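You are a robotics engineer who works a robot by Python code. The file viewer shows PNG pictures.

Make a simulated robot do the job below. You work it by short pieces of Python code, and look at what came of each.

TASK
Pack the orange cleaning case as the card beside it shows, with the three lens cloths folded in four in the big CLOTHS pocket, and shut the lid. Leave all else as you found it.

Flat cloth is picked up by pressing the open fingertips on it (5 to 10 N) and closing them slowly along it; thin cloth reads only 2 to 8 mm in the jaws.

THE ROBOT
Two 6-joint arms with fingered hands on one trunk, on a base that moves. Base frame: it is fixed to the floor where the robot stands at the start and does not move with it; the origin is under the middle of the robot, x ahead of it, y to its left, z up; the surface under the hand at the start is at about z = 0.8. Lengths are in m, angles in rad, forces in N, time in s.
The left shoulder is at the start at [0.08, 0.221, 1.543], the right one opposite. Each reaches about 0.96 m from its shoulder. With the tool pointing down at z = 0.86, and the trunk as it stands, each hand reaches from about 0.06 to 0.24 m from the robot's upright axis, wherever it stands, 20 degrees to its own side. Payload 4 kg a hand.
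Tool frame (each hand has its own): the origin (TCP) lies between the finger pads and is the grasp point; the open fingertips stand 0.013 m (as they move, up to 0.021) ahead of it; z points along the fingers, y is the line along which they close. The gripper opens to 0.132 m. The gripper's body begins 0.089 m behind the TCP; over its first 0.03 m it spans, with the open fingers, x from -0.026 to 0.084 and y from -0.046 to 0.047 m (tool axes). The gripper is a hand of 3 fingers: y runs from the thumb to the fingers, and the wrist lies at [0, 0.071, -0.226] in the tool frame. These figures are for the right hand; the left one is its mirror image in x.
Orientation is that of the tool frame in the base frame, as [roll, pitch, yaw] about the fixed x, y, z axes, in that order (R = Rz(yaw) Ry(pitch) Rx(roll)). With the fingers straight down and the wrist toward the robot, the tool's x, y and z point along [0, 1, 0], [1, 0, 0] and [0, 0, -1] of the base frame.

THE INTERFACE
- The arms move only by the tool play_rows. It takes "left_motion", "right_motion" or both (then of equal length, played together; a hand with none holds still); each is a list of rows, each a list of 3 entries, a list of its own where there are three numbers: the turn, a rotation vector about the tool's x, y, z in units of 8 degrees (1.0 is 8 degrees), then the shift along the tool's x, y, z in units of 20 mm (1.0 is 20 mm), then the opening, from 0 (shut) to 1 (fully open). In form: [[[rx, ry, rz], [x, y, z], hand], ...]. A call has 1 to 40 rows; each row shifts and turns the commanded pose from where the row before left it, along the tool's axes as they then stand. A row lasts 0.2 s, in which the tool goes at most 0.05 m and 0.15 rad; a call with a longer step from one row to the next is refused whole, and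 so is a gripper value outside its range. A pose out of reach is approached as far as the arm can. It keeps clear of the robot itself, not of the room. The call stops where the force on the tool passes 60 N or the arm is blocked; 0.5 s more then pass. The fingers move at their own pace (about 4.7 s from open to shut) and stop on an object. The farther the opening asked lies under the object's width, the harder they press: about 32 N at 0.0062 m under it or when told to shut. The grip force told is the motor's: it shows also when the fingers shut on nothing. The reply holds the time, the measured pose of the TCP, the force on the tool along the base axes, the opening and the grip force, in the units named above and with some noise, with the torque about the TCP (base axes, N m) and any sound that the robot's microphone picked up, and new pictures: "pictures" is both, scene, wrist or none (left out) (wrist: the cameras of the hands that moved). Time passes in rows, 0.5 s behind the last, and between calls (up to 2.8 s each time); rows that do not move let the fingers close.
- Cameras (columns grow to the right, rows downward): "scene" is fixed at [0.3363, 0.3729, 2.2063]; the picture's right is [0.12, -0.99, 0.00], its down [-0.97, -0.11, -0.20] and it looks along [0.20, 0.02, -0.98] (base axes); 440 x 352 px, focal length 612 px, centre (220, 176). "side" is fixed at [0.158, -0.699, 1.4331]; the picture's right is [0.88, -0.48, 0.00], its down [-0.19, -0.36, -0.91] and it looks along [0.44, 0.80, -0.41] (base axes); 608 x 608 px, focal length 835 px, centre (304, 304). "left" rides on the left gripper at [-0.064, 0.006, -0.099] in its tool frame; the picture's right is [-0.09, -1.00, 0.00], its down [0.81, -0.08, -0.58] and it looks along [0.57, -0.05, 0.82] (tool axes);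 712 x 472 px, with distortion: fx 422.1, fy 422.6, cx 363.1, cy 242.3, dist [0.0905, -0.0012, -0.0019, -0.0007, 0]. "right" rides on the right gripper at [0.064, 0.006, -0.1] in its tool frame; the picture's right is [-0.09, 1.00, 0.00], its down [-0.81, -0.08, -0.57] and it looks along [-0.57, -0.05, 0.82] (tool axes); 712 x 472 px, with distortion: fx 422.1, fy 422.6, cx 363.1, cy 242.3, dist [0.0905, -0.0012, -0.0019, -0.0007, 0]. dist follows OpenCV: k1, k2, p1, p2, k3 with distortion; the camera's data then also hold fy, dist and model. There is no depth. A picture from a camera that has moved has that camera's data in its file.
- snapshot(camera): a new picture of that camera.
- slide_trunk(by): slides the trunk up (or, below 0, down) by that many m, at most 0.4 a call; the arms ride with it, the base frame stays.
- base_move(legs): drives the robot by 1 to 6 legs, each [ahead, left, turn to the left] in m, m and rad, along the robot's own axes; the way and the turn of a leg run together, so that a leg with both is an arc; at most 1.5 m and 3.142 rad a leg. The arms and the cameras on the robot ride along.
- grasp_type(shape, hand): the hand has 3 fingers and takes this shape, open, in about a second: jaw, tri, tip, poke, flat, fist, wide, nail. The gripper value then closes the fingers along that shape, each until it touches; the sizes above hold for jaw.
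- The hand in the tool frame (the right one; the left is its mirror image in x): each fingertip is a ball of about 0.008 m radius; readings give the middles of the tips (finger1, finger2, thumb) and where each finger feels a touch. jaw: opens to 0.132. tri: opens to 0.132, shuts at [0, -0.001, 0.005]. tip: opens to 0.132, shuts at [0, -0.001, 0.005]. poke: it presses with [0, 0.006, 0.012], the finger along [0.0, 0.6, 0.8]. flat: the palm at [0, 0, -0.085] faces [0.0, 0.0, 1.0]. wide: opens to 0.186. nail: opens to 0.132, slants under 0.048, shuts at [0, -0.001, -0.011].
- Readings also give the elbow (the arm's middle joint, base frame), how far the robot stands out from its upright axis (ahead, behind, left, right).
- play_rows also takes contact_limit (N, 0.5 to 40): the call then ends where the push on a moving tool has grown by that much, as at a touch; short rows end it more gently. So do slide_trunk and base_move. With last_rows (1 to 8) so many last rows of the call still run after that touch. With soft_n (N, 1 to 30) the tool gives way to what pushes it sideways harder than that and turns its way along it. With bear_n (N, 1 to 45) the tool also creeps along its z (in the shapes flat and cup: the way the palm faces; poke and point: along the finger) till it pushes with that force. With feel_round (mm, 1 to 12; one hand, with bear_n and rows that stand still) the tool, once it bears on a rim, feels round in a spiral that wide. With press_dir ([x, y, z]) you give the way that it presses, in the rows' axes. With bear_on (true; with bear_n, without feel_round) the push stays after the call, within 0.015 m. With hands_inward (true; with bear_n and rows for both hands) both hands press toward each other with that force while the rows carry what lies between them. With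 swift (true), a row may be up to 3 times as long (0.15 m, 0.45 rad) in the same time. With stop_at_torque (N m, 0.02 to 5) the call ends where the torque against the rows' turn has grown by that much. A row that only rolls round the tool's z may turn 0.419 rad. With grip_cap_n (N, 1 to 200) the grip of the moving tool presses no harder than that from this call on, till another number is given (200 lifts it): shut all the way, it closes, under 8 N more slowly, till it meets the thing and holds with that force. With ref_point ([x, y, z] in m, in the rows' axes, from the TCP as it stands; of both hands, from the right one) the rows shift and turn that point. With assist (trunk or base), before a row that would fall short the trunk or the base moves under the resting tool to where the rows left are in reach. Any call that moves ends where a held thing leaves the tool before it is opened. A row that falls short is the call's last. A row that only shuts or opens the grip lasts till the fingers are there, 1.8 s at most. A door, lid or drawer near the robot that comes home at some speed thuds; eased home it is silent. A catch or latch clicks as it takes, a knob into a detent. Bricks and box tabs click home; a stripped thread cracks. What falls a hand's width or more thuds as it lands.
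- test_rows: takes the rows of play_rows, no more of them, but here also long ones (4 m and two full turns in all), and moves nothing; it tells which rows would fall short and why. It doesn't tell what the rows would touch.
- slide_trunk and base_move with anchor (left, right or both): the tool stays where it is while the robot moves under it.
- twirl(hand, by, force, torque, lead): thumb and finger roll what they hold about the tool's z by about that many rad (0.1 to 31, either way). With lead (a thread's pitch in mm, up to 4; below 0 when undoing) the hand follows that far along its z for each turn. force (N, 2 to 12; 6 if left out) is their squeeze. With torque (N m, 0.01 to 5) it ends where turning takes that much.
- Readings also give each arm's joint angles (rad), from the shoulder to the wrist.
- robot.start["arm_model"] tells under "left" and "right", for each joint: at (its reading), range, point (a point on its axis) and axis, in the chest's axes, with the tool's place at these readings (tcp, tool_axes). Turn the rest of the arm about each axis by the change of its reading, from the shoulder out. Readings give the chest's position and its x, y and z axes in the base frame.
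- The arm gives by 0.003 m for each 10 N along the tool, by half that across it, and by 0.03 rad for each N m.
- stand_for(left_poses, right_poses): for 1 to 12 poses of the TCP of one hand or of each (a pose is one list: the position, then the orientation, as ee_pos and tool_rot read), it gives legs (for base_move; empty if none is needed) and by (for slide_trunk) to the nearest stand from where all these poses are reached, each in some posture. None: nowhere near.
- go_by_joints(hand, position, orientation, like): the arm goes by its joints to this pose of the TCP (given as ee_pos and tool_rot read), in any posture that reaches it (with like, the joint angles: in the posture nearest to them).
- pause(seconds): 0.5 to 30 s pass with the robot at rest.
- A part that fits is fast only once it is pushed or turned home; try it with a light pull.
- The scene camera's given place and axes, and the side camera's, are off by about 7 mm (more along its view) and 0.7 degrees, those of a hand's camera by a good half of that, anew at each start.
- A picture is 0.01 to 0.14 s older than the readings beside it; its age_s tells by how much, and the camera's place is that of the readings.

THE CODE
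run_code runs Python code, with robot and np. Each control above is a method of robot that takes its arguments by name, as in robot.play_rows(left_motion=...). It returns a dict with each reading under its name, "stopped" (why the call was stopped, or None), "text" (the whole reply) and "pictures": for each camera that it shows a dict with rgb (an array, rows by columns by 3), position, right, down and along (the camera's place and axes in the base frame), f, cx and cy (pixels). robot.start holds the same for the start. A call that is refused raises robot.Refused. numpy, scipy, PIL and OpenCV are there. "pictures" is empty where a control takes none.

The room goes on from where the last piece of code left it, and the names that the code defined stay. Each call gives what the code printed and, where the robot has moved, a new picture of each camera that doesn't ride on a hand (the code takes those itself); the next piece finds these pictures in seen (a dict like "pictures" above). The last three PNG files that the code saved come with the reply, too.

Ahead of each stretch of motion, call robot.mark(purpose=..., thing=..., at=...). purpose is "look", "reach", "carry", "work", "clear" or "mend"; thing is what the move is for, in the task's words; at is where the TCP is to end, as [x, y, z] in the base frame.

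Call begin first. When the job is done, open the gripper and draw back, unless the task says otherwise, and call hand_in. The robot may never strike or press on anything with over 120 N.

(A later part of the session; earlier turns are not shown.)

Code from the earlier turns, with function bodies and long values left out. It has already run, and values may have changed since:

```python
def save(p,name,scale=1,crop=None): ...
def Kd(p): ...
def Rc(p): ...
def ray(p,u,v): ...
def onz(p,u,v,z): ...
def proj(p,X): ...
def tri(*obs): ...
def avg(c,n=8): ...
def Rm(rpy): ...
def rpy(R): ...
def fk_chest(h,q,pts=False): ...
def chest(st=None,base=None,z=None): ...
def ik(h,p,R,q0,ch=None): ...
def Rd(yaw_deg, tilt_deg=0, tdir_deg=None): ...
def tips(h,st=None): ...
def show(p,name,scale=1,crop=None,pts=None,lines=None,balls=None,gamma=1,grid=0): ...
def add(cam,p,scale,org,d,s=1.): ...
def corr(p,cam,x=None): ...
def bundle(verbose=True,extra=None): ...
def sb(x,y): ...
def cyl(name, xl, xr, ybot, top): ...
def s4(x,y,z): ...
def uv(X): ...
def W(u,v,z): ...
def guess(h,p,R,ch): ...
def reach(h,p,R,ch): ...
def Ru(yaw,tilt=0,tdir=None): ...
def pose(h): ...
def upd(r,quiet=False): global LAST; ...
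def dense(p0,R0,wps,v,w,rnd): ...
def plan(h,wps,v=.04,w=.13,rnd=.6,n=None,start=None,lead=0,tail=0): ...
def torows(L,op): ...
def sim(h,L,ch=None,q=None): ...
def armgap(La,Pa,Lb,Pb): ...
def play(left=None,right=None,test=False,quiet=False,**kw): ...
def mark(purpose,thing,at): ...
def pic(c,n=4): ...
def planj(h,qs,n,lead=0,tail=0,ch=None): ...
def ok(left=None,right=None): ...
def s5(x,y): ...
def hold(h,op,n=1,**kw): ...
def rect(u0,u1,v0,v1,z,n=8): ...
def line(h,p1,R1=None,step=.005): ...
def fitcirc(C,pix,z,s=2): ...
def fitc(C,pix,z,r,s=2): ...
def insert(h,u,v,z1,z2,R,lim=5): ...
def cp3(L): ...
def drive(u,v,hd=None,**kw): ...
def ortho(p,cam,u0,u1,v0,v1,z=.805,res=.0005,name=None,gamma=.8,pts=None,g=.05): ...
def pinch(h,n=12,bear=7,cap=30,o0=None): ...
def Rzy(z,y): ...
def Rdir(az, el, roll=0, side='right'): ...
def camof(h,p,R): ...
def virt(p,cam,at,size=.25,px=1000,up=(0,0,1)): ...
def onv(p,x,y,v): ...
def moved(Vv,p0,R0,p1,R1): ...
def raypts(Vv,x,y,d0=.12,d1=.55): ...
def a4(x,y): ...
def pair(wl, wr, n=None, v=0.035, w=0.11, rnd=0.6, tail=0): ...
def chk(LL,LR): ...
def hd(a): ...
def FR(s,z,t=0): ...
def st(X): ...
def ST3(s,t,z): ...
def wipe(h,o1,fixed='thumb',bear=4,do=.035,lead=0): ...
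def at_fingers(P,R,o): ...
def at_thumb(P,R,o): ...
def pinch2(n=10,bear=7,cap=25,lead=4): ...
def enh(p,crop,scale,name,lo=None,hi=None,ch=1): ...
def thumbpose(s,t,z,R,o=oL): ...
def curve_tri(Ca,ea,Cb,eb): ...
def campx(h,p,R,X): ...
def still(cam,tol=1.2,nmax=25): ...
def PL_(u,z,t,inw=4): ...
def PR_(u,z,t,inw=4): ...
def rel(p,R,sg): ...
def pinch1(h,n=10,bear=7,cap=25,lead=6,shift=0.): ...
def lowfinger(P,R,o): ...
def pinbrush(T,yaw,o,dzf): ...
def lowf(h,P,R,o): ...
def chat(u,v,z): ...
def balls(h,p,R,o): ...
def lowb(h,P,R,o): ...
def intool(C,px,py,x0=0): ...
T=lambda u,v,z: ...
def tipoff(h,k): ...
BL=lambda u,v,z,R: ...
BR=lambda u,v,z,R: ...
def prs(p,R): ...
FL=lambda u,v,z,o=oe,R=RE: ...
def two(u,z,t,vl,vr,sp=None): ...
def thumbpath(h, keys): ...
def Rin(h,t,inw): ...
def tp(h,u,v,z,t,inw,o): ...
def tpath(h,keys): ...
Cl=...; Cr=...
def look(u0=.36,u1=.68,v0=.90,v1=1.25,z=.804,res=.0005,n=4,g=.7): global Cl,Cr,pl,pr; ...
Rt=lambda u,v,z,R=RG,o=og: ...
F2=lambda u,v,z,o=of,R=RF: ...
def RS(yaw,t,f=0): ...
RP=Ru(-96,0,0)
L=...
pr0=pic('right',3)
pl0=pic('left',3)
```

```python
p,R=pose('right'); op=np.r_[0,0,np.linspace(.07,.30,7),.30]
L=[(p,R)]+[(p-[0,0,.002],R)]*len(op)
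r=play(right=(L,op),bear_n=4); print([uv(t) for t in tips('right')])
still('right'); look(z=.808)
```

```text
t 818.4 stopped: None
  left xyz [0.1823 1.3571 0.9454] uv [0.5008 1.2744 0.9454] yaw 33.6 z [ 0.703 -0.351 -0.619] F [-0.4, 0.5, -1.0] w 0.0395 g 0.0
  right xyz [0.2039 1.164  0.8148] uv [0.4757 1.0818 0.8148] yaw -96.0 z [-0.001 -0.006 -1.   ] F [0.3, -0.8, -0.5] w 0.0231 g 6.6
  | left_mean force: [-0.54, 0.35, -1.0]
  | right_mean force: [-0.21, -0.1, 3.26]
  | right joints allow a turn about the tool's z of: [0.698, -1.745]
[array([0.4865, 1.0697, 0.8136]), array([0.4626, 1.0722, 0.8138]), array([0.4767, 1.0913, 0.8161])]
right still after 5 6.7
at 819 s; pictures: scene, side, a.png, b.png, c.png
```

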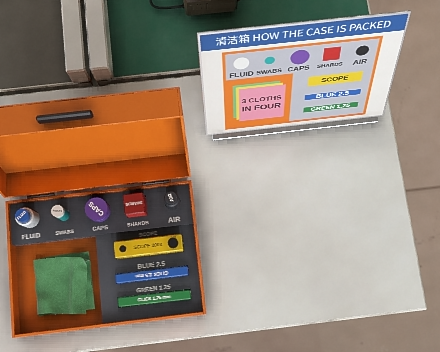

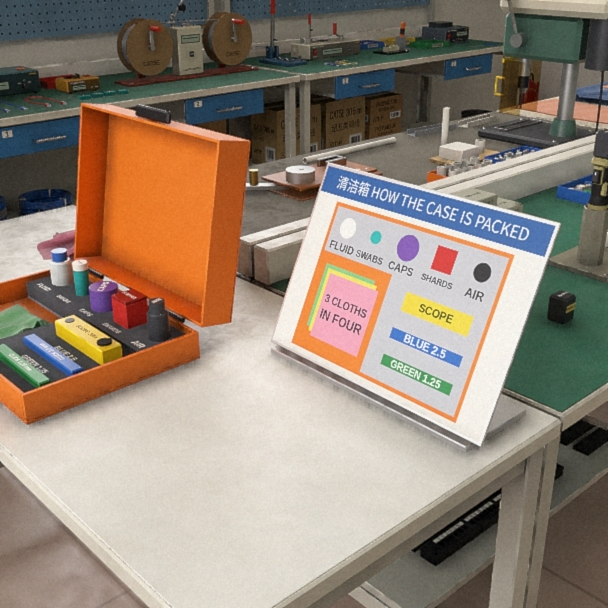

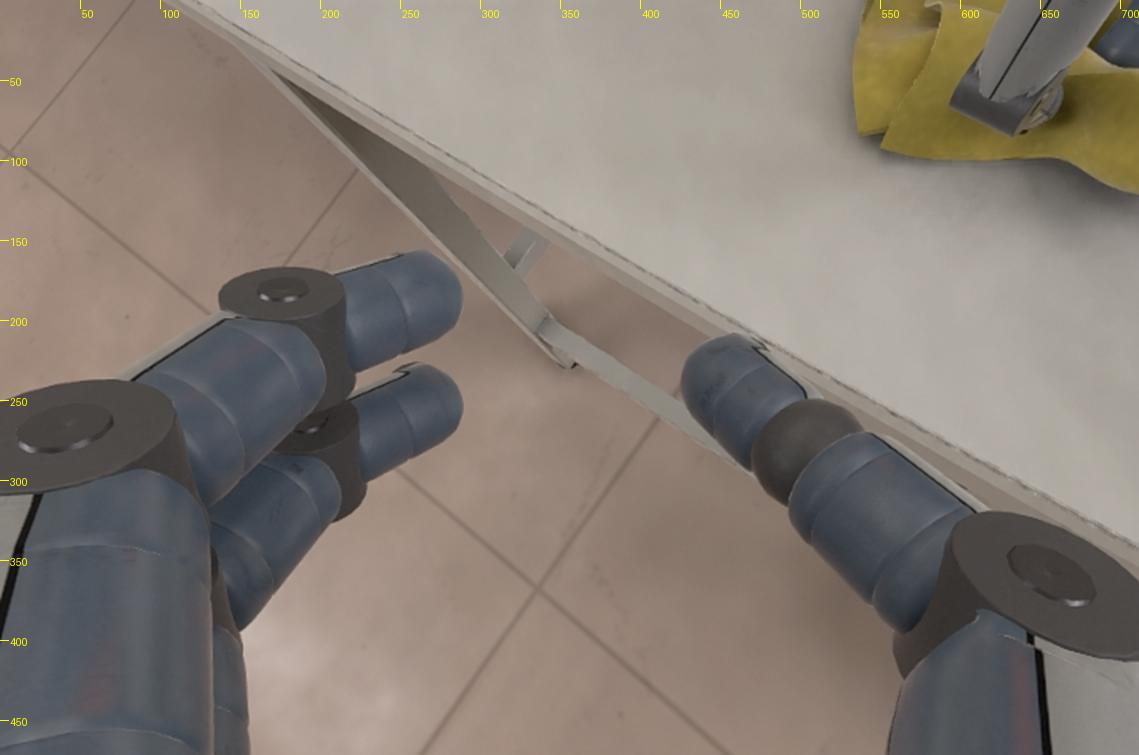

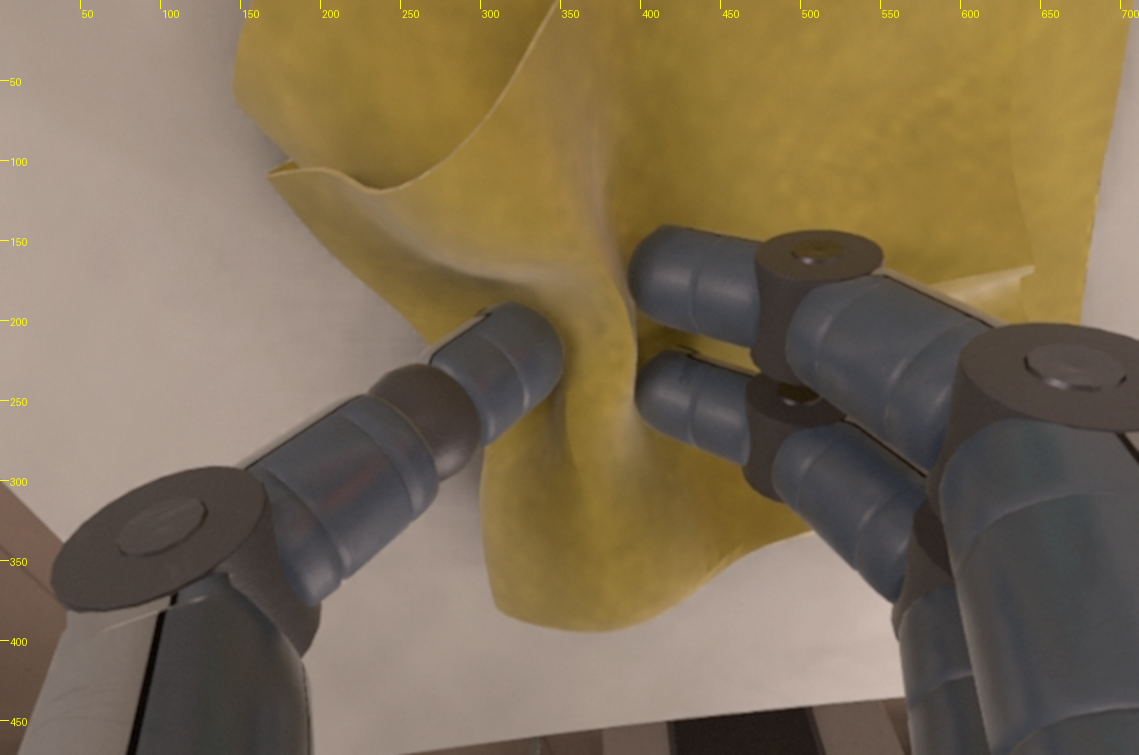

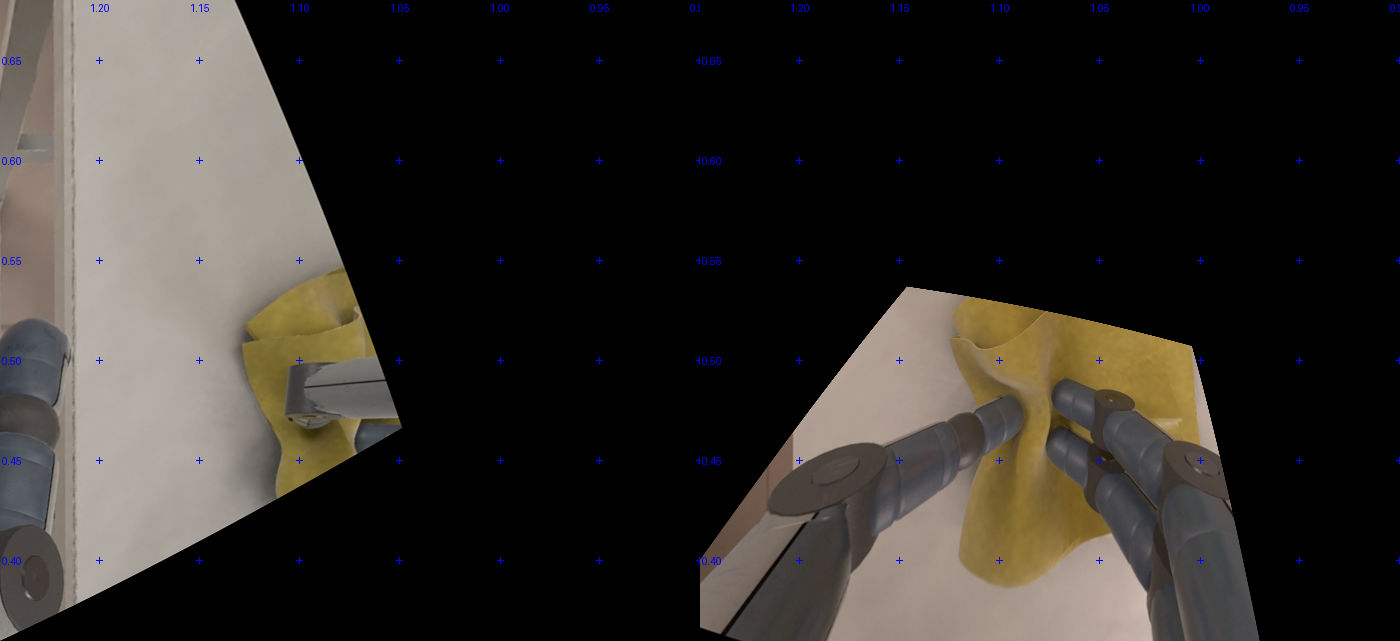

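```python
p,R=pose('right'); op=np.r_[.32,.33,.34,.35,.36,.37,.38,.39,.40,.40]; dz=np.r_[.002,.003,.003,.003,.003,.004,.008,.018,.03,.04]
L=[(p,R)]+[(p+[0,0,d],R) for d in dz]
r=play(right=(L,op)); print([uv(t) for t in tips('right')])
still('right'); look(z=.808)
```

```text
t 822.0 stopped: None
  left xyz [0.1822 1.3572 0.9453] uv [0.5007 1.2746 0.9453] yaw 33.6 z [ 0.703 -0.351 -0.619] F [-0.6, 0.6, -1.1] w 0.0395 g 0.1
  right xyz [0.2031 1.1633 0.8547] uv [0.4747 1.0813 0.8547] yaw -96.0 z [-0.001 -0.006 -1.   ] F [-0.2, -1.0, -0.3] w 0.0522 g 0.0
  | right joints allow a turn about the tool's z of: [0.698, -5.236]
[array([0.4839, 1.0463, 0.8495]), array([0.4594, 1.049 , 0.8493]), array([0.4786, 1.1162, 0.8504])]
right still after 1 3.0
at 822 s; pictures: scene, side, a.png, b.png, c.png
```

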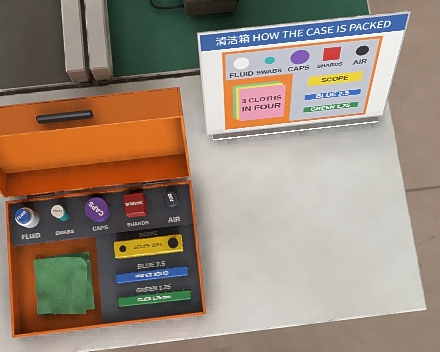

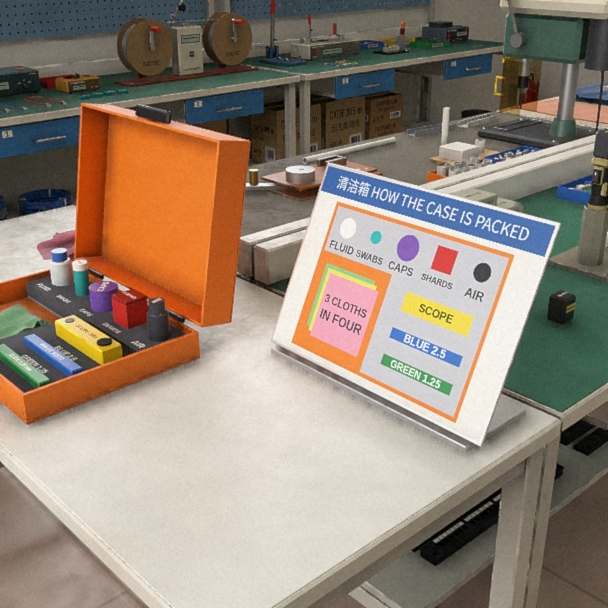

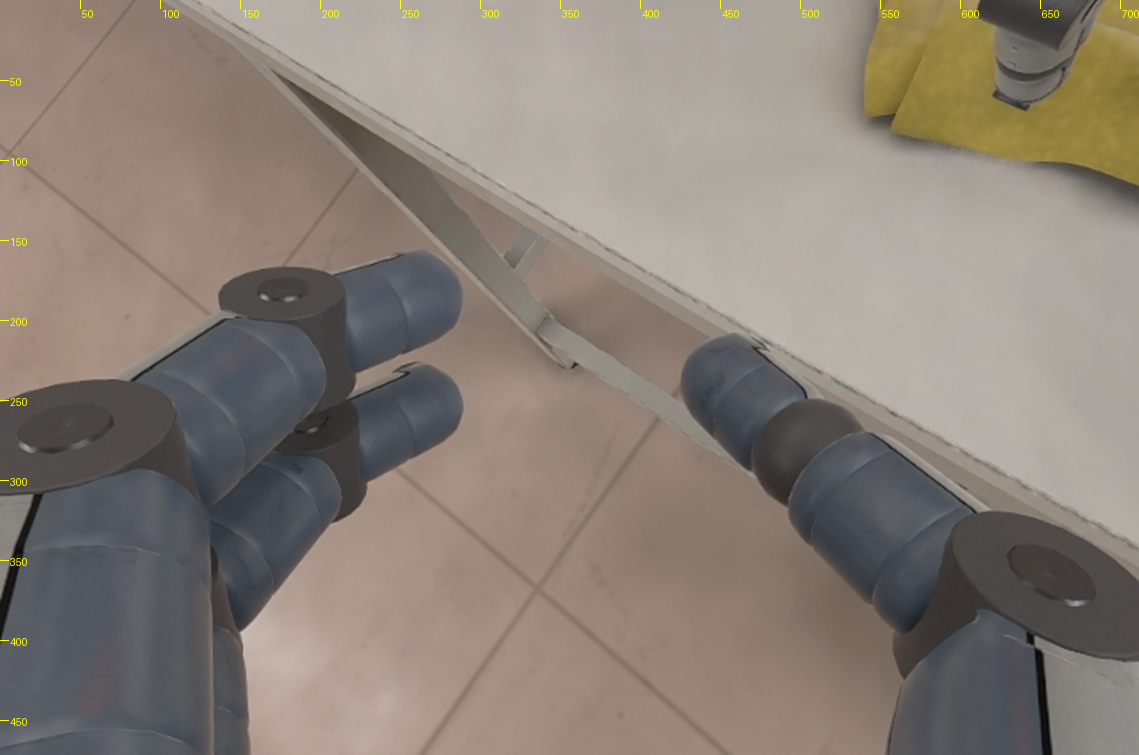

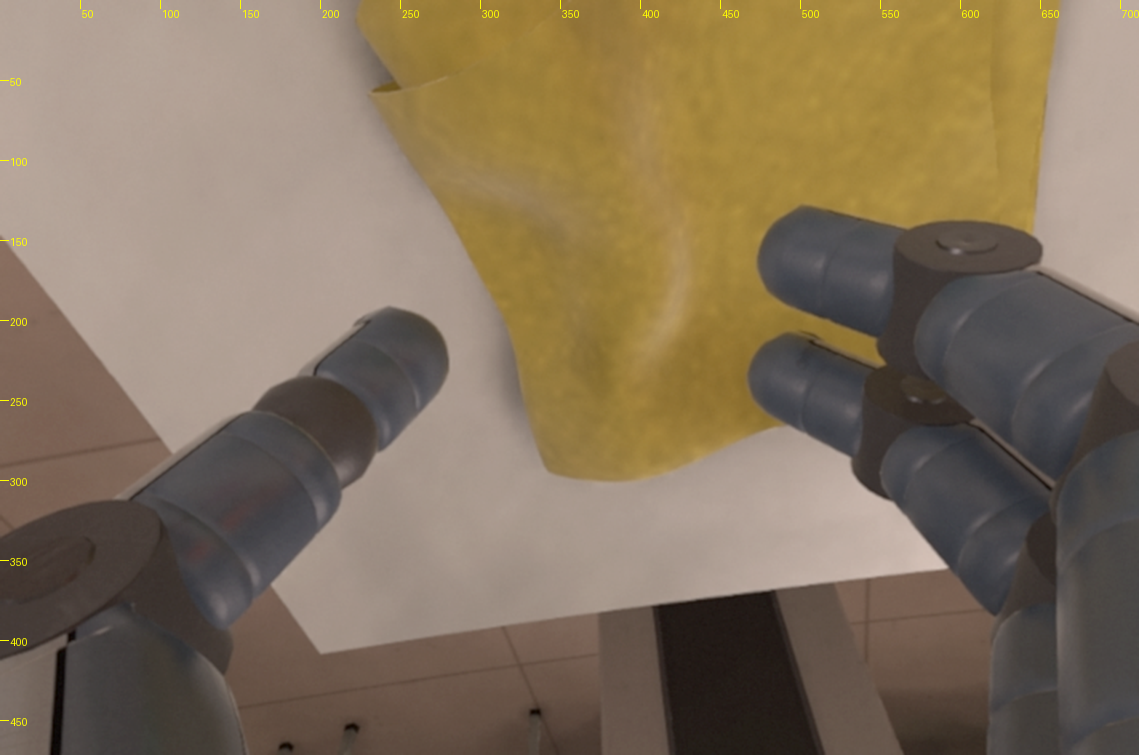

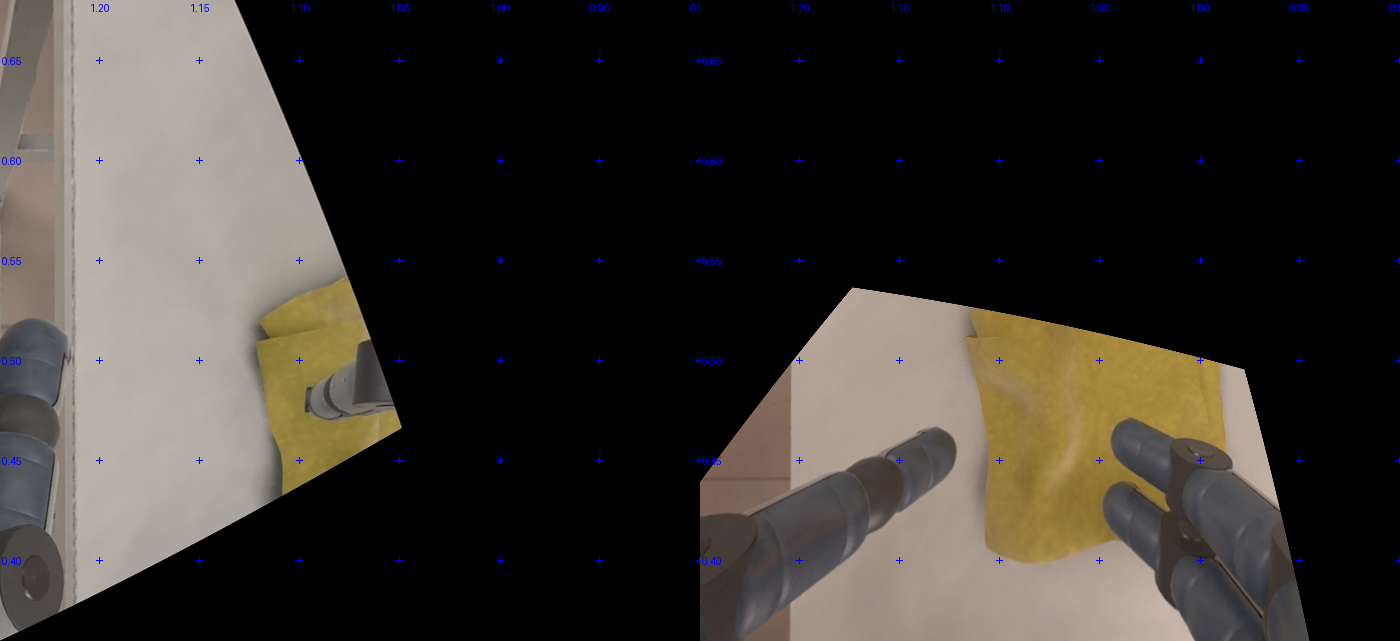

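```python
R30=Ru(0,30,0)
LL,LR=pair([(W(.48,1.25,.945),Ru(25,55,-55)),(W(.46,1.225,.945),Ru(15,58,-72)),(W(.455,1.22,.945),Ru(12,58,-76))],
           [(W(.44,1.06,.895),Ru(-55,14,-10)),(at_fingers(W(.44,1.05,.915),R30,1.),Ru(-5,28,0)),(at_fingers(W(.437,1.05,.85),R30,1.),R30)],v=.03,w=.11); chk(LL,LR)
n=len(LL)-1; opr=np.minimum(.4+.04*np.arange(1,n+1),1.); print(n,opr[-1])
print([balls('right',*LR[i],opr[i-1])[2] for i in range(2,n+1,2)])
print(ok(left=(LL,.3),right=(LR,opr)))
L3=[LR[-1]]+[(at_fingers(W(u,1.05,z),Ru(0,t,0),x),Ru(0,t,0)) for u,z,t,x in [(.437,.83,30,1),(.437,.812,30,1),(.41,.812,32,.8),(.38,.812,35,.6),(.35,.812,37,.4),(.338,.812,38,.17),(.334,.816,38,0),(.35,.85,35,0)]]
print(ok(right=(LR+L3[1:],np.r_[opr,1,1,.8,.6,.4,.17,0,0])))
```

```text
left rows 20 maxerr 0.0000 minmargin -0.22 at 20 min elbow 1.22 q [ 0.33  0.18  0.    1.22  0.82 -2.23 -0.3 ]
right rows 20 maxerr 0.0000 minmargin 0.31 at 16 min elbow 1.27 q [-0.71 -0.1   0.    1.48  0.11 -1.52  0.69]
armgap 0.193 tcp dist 0.200..0.229
20 1.0
[array([0.472, 1.119, 0.855]), array([0.453, 1.118, 0.864]), array([0.433, 1.114, 0.873]), array([0.411, 1.108, 0.88 ]), array([0.385, 1.101, 0.873]), array([0.359, 1.091, 0.864]), array([0.334, 1.078, 0.854]), array([0.314, 1.062, 0.844]), array([0.308, 1.052, 0.8  ]), array([0.307, 1.05 , 0.776])]
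left hand would fall short: row 8 (row 8: joint 5 at its end (1 is at the shoulder); short by 0.004 m and 0.035 rad; no clear posture reaches the last pose from here; it does with the base 0.141 m ahead and 0.141 to the left; it does with the tool turned by [0.401, -0.017, 0.332] rad about the base axes; with assist the robot looks for a place from which the rows are in reach)
left fingertips at the last pose, as now bent (base frame): [[0.181, 1.296, 0.953], [0.175, 1.308, 0.933], [0.127, 1.277, 0.942]]
right fingertips at the last pose, as now bent (base frame): [[0.138, 1.128, 0.83], [0.144, 1.104, 0.83], [0.082, 1.102, 0.796]]
False
True
at 822 s; pictures: scene, side
```

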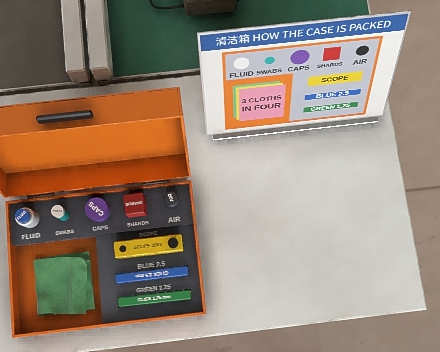

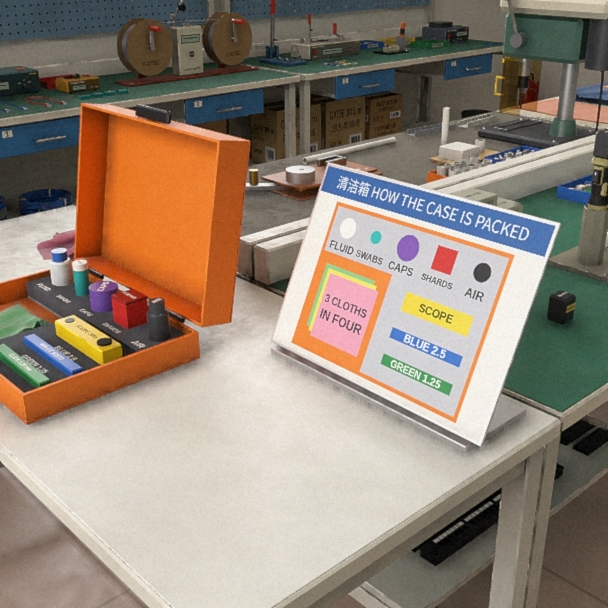

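```python
LL,LR=pair([(W(.475,1.26,.94),Ru(33,57,-42)),(W(.44,1.225,.935),Ru(43,64,-45)),(W(.43,1.215,.93),Ru(45,66,-45))],
           [(W(.44,1.06,.895),Ru(-55,14,-10)),(at_fingers(W(.44,1.05,.915),R30,1.),Ru(-5,28,0)),(at_fingers(W(.437,1.05,.85),R30,1.),R30)],v=.03,w=.11); chk(LL,LR)
n=len(LL)-1; opr=np.minimum(.4+.04*np.arange(1,n+1),1.)
if ok(left=(LL,.3),right=(LR,opr)):
    mark('reach','yellow lens cloth',LR[-1][0])
    r=play(left=(LL,.3),right=(LR,opr)); print([uv(t) for t in tips('right')])
    look(u0=.3,u1=.62,z=.808)
```

```text
left rows 20 maxerr 0.0000 minmargin 0.12 at 0 min elbow 1.46 q [ 0.46 -0.16  0.    1.46  1.13 -1.86 -0.13]
right rows 20 maxerr 0.0000 minmargin 0.31 at 16 min elbow 1.27 q [-0.71 -0.1   0.    1.48  0.11 -1.52  0.69]
armgap 0.194 tcp dist 0.195..0.215
t 826.5 stopped: None
  left xyz [0.1279 1.2825 0.9304] uv [0.4301 1.215  0.9304] yaw 45.1 z [ 0.783 -0.472 -0.405] F [0.2, 0.1, -0.6] w 0.0395 g 0.0
  right xyz [0.1094 1.1091 0.8171] uv [0.3708 1.051  0.8171] yaw -0.1 z [ 0.489  0.119 -0.864] F [-0.5, -0.3, -0.1] w 0.1318 g 0.0
  | left joints allow a turn about the tool's z of: [2.793, -2.269]
  | right joints allow a turn about the tool's z of: [1.92, -4.014]
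[array([0.4366, 1.0634, 0.8494]), array([0.4381, 1.0397, 0.8491]), array([0.3085, 1.0506, 0.7766])]
at 826 s; pictures: scene, side, a.png, b.png, c.png
```

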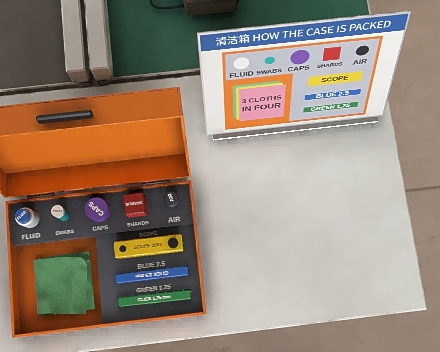

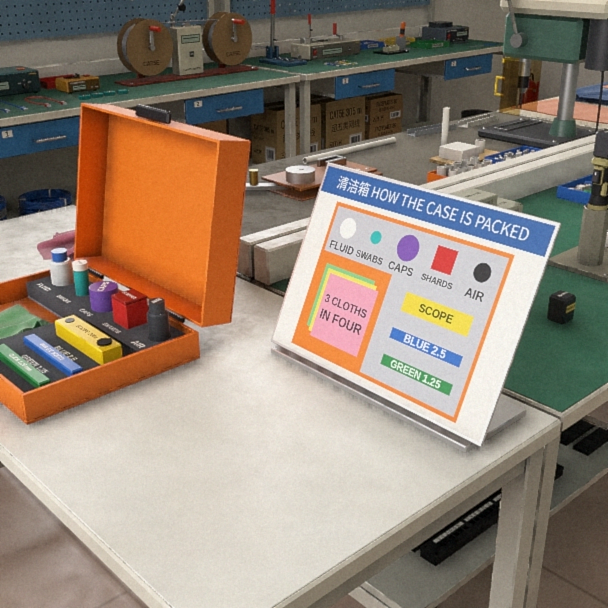

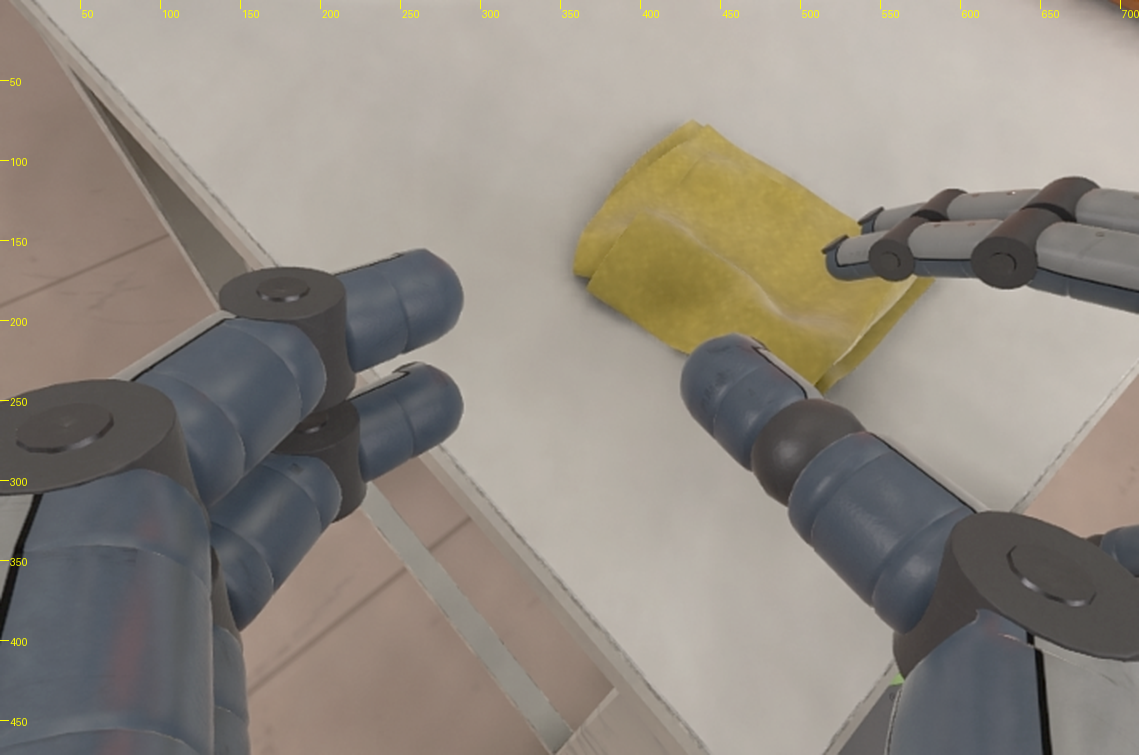

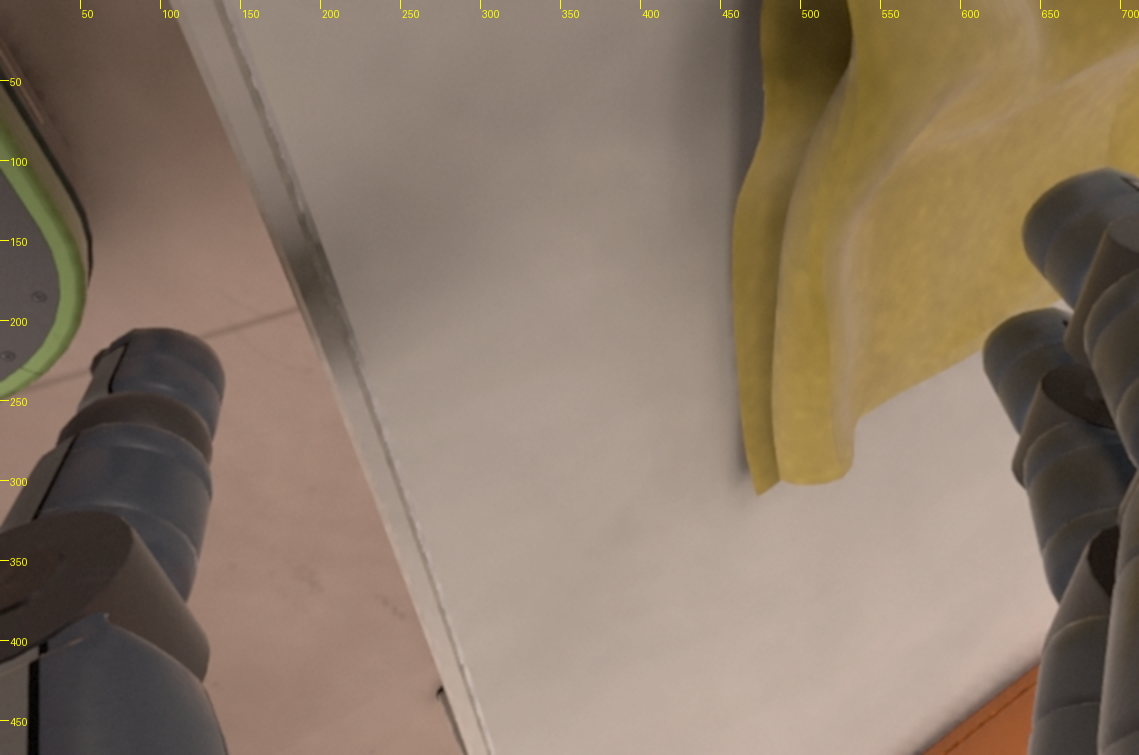

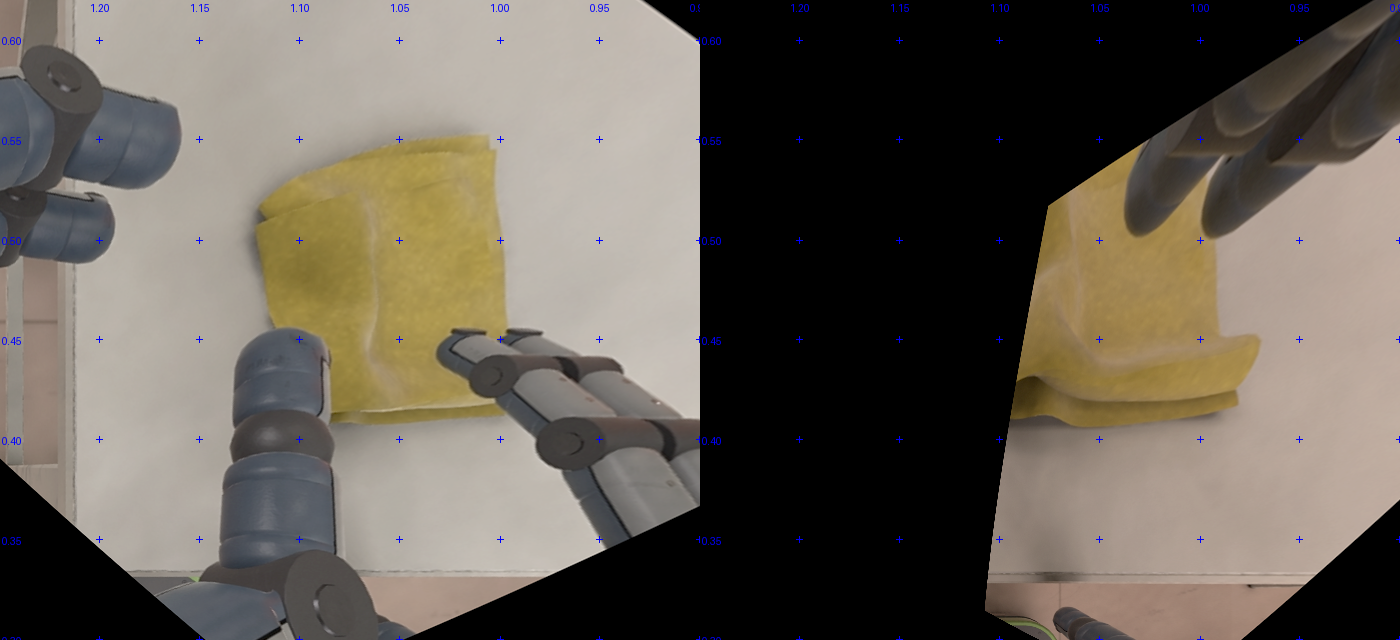

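```python
FR=lambda u,z,t,x,v=1.048:(at_fingers(W(u,v,z),Ru(0,t,0),x),Ru(0,t,0))
L=plan('right',[FR(.440,.8145,30,1.)],v=.012,rnd=.3)
play(right=(L,1.),quiet=True)
N=21; op=np.r_[1,1,1,np.linspace(1,.2,N)[1:],.2]; a=np.r_[0,0,0,np.clip(np.linspace(0,1.12,N)[1:],0,1),1]
L=[pose('right')]+[FR(.440-.102*s,.8145,30+7*s,x) for s,x in zip(a,op)]
print([balls('right',*L[i],op[i-1])[2] for i in range(2,len(L),4)])
if ok(right=(L,op)):
    r=play(right=(L,op),bear_n=4,press_dir=list(map(float,Ru(0,33,0).T@[0,0,-1])))
    print([uv(t) for t in tips('right')])
    still('right'); look(u0=.26,u1=.58,z=.808)
```

```text
[array([0.31 , 1.048, 0.741]), array([0.308, 1.048, 0.746]), array([0.305, 1.048, 0.755]), array([0.302, 1.048, 0.764]), array([0.297, 1.048, 0.774]), array([0.299, 1.048, 0.786])]
t 833.2 stopped: None
  left xyz [0.1277 1.2824 0.9306] uv [0.4299 1.2149 0.9306] yaw 45.2 z [ 0.784 -0.47  -0.405] F [0.1, 0.1, -0.6] w 0.0395 g 0.1
  right xyz [0.0583 1.0937 0.8002] uv [0.3175 1.0482 0.8002] yaw -0.3 z [ 0.583  0.141 -0.8  ] F [0.9, -0.2, 3.4] w 0.0284 g 11.2
  | right joints allow a turn about the tool's z of: [1.571, -4.363]
[array([0.3385, 1.0599, 0.8099]), array([0.3384, 1.0362, 0.8091]), array([0.305 , 1.0478, 0.7874])]
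right still after 0 4.2
at 833 s; pictures: scene, side, a.png, b.png, c.png
```

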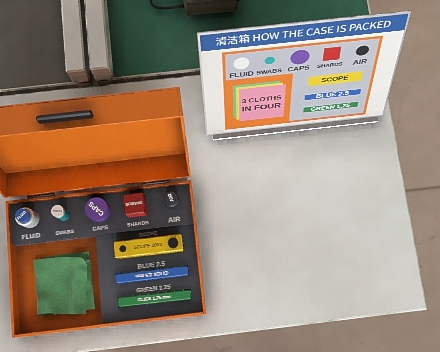

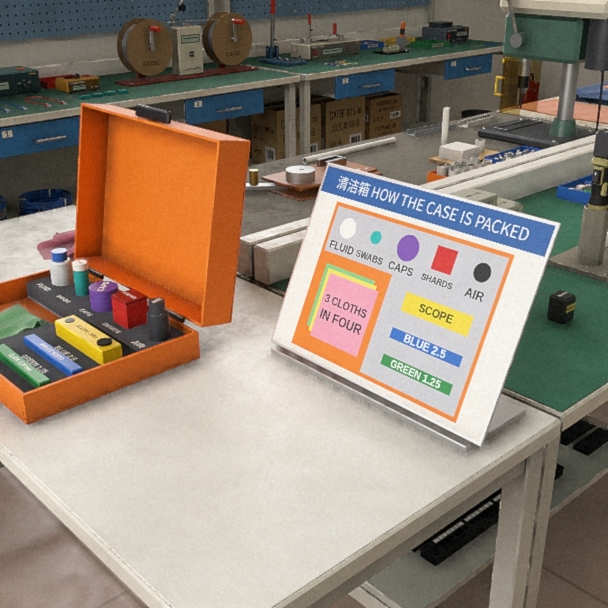

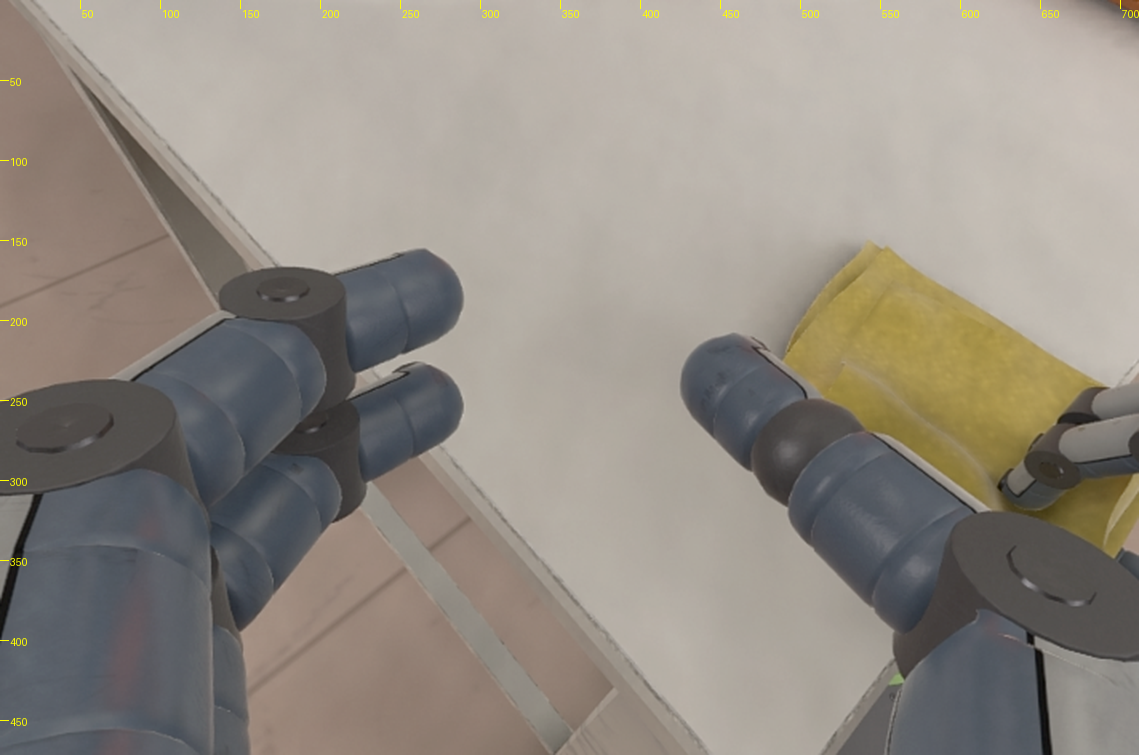

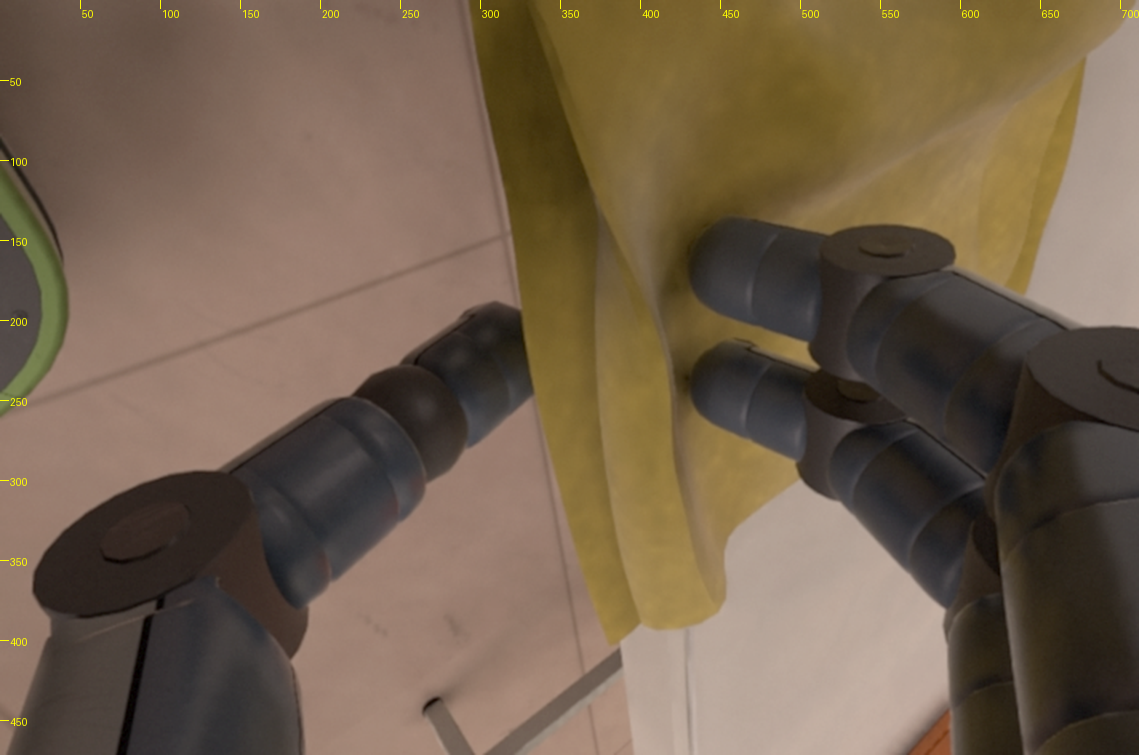

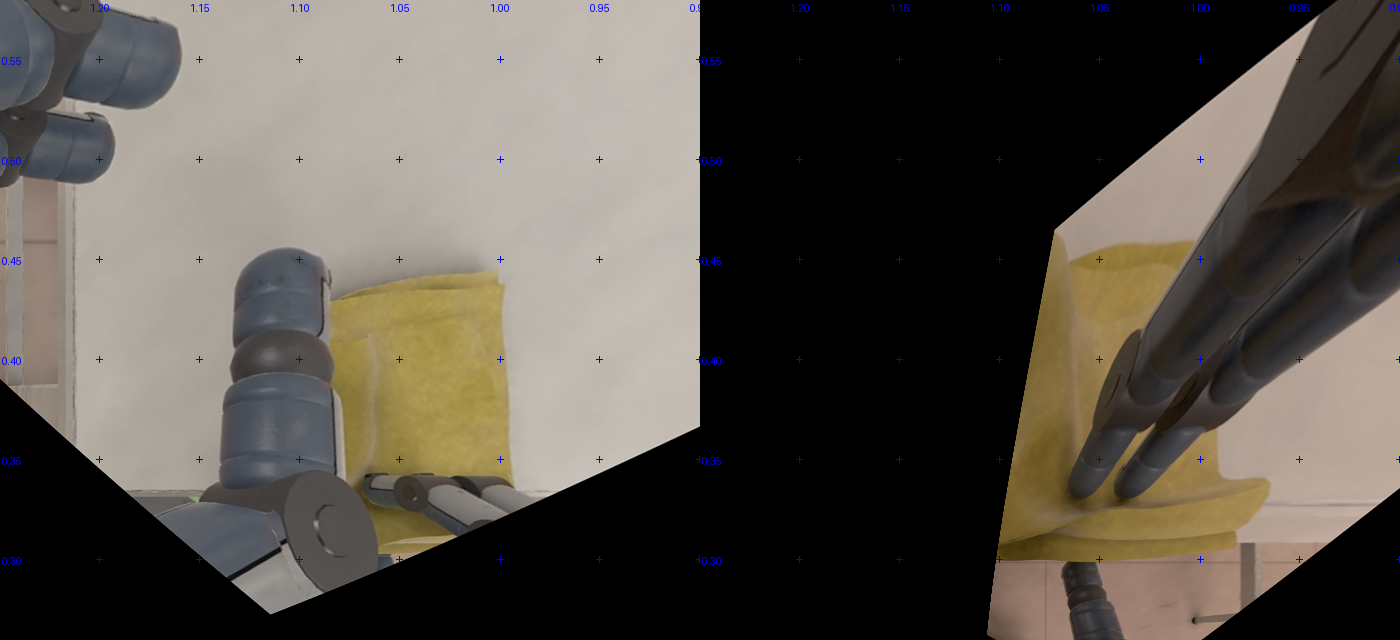

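```python
op=np.r_[.16,.12,.08,.04,0,0,0]; s=np.r_[.15,.4,.6,.8,1,1,1]
L=[pose('right')]+[FR(.338-.003*a,.8097+.005*a,37,x) for a,x in zip(s,op)]
r=play(right=(L,op),grip_cap_n=25)
pr=pic('right',3); show(corr(pr,'right'),'d.png',scale=2.5,crop=(200,50,600,420),gamma=.6,grid=20)
lay=[(.50,.995,42),(.53,.945,36),(.50,.905,32),(.468,.865,25),(.452,.838,12),(.45,.832,4),(.45,.87,12)]
for ub,vb in [(0,.90),(.04,.90),(.04,.86)]:
    for cz in (1.525,1.56):
        ch=chat(ub,vb,cz); print(ub,vb,cz,[float(round(reach('right',W(u,.612,z),Ru(0,t,0),ch)[1],2)) for u,z,t in lay])
```

```text
t 835.3 stopped: None
  left xyz [0.1278 1.2824 0.9306] uv [0.43   1.2149 0.9306] yaw 45.2 z [ 0.784 -0.47  -0.405] F [0.0, 0.2, -0.4] w 0.0395 g 0.0
  right xyz [0.0668 1.0952 0.8134] uv [0.3261 1.0477 0.8134] yaw 0.2 z [ 0.582  0.146 -0.8  ] F [0.2, -0.3, 0.1] w 0.009 g 19.1
  | left_mean force: [-0.08, 0.15, -0.57]
  | right_mean force: [0.1, -0.5, -1.41]
  | right joints allow a turn about the tool's z of: [1.571, -4.189]
0 0.9 1.525 [0.18, 0.2, 0.23, 0.21, 0.08, 0.0, -0.02]
0 0.9 1.56 [0.28, 0.3, 0.34, 0.32, 0.2, 0.13, 0.09]
0.04 0.9 1.525 [0.19, 0.2, 0.23, 0.21, 0.07, -0.02, -0.03]
0.04 0.9 1.56 [0.29, 0.3, 0.33, 0.32, 0.18, 0.09, 0.08]
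0.04 0.86 1.525 [0.19, 0.2, 0.23, 0.21, 0.06, -0.03, -0.04]
0.04 0.86 1.56 [0.29, 0.3, 0.33, 0.31, 0.17, 0.08, 0.07]
at 836 s; pictures: scene, side, d.png
```

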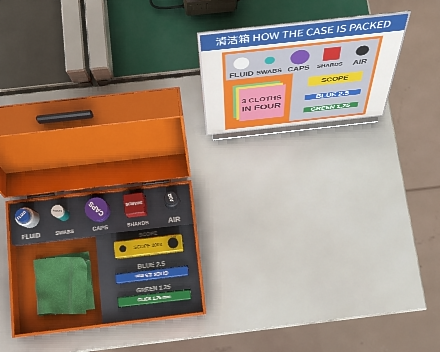

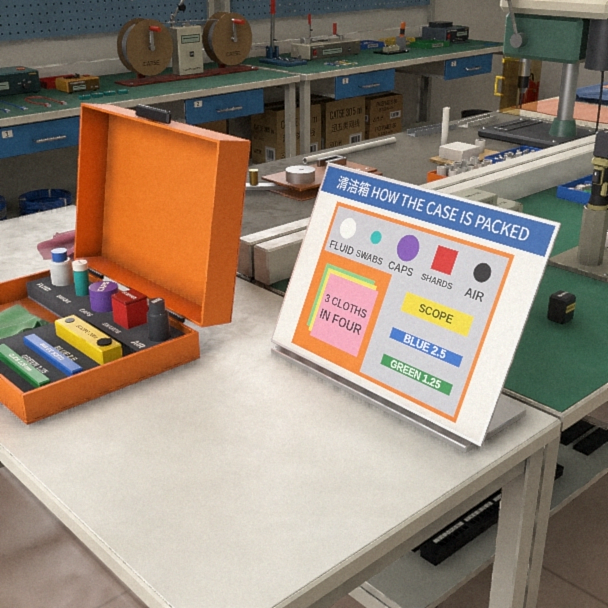

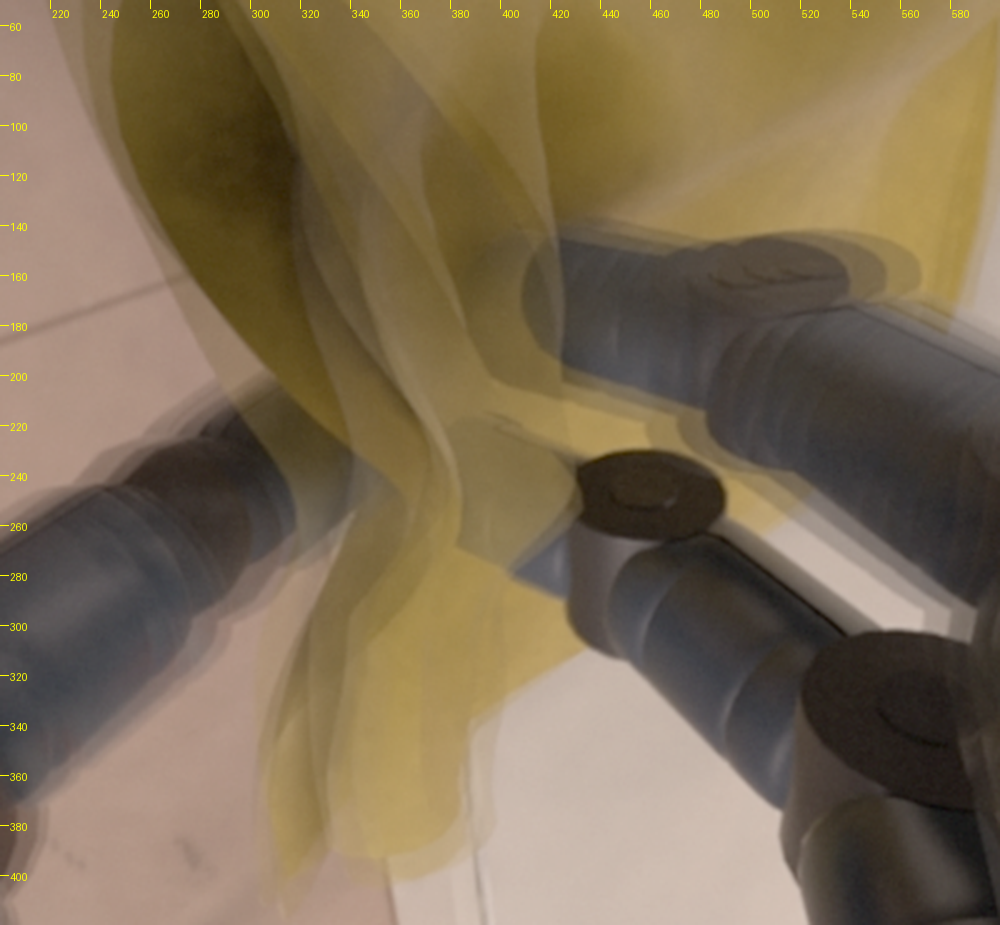

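```python
still('right'); pr=pic('right',3); show(corr(pr,'right'),'d.png',scale=2.5,crop=(200,50,600,420),gamma=.6,grid=20)
r=robot.snapshot(camera='right'); print(r.keys())
```

```text
right still after 0 6.2
dict_keys(['stopped', 'text', 'taken', 'pictures'])
at 836 s; pictures: d.png
```

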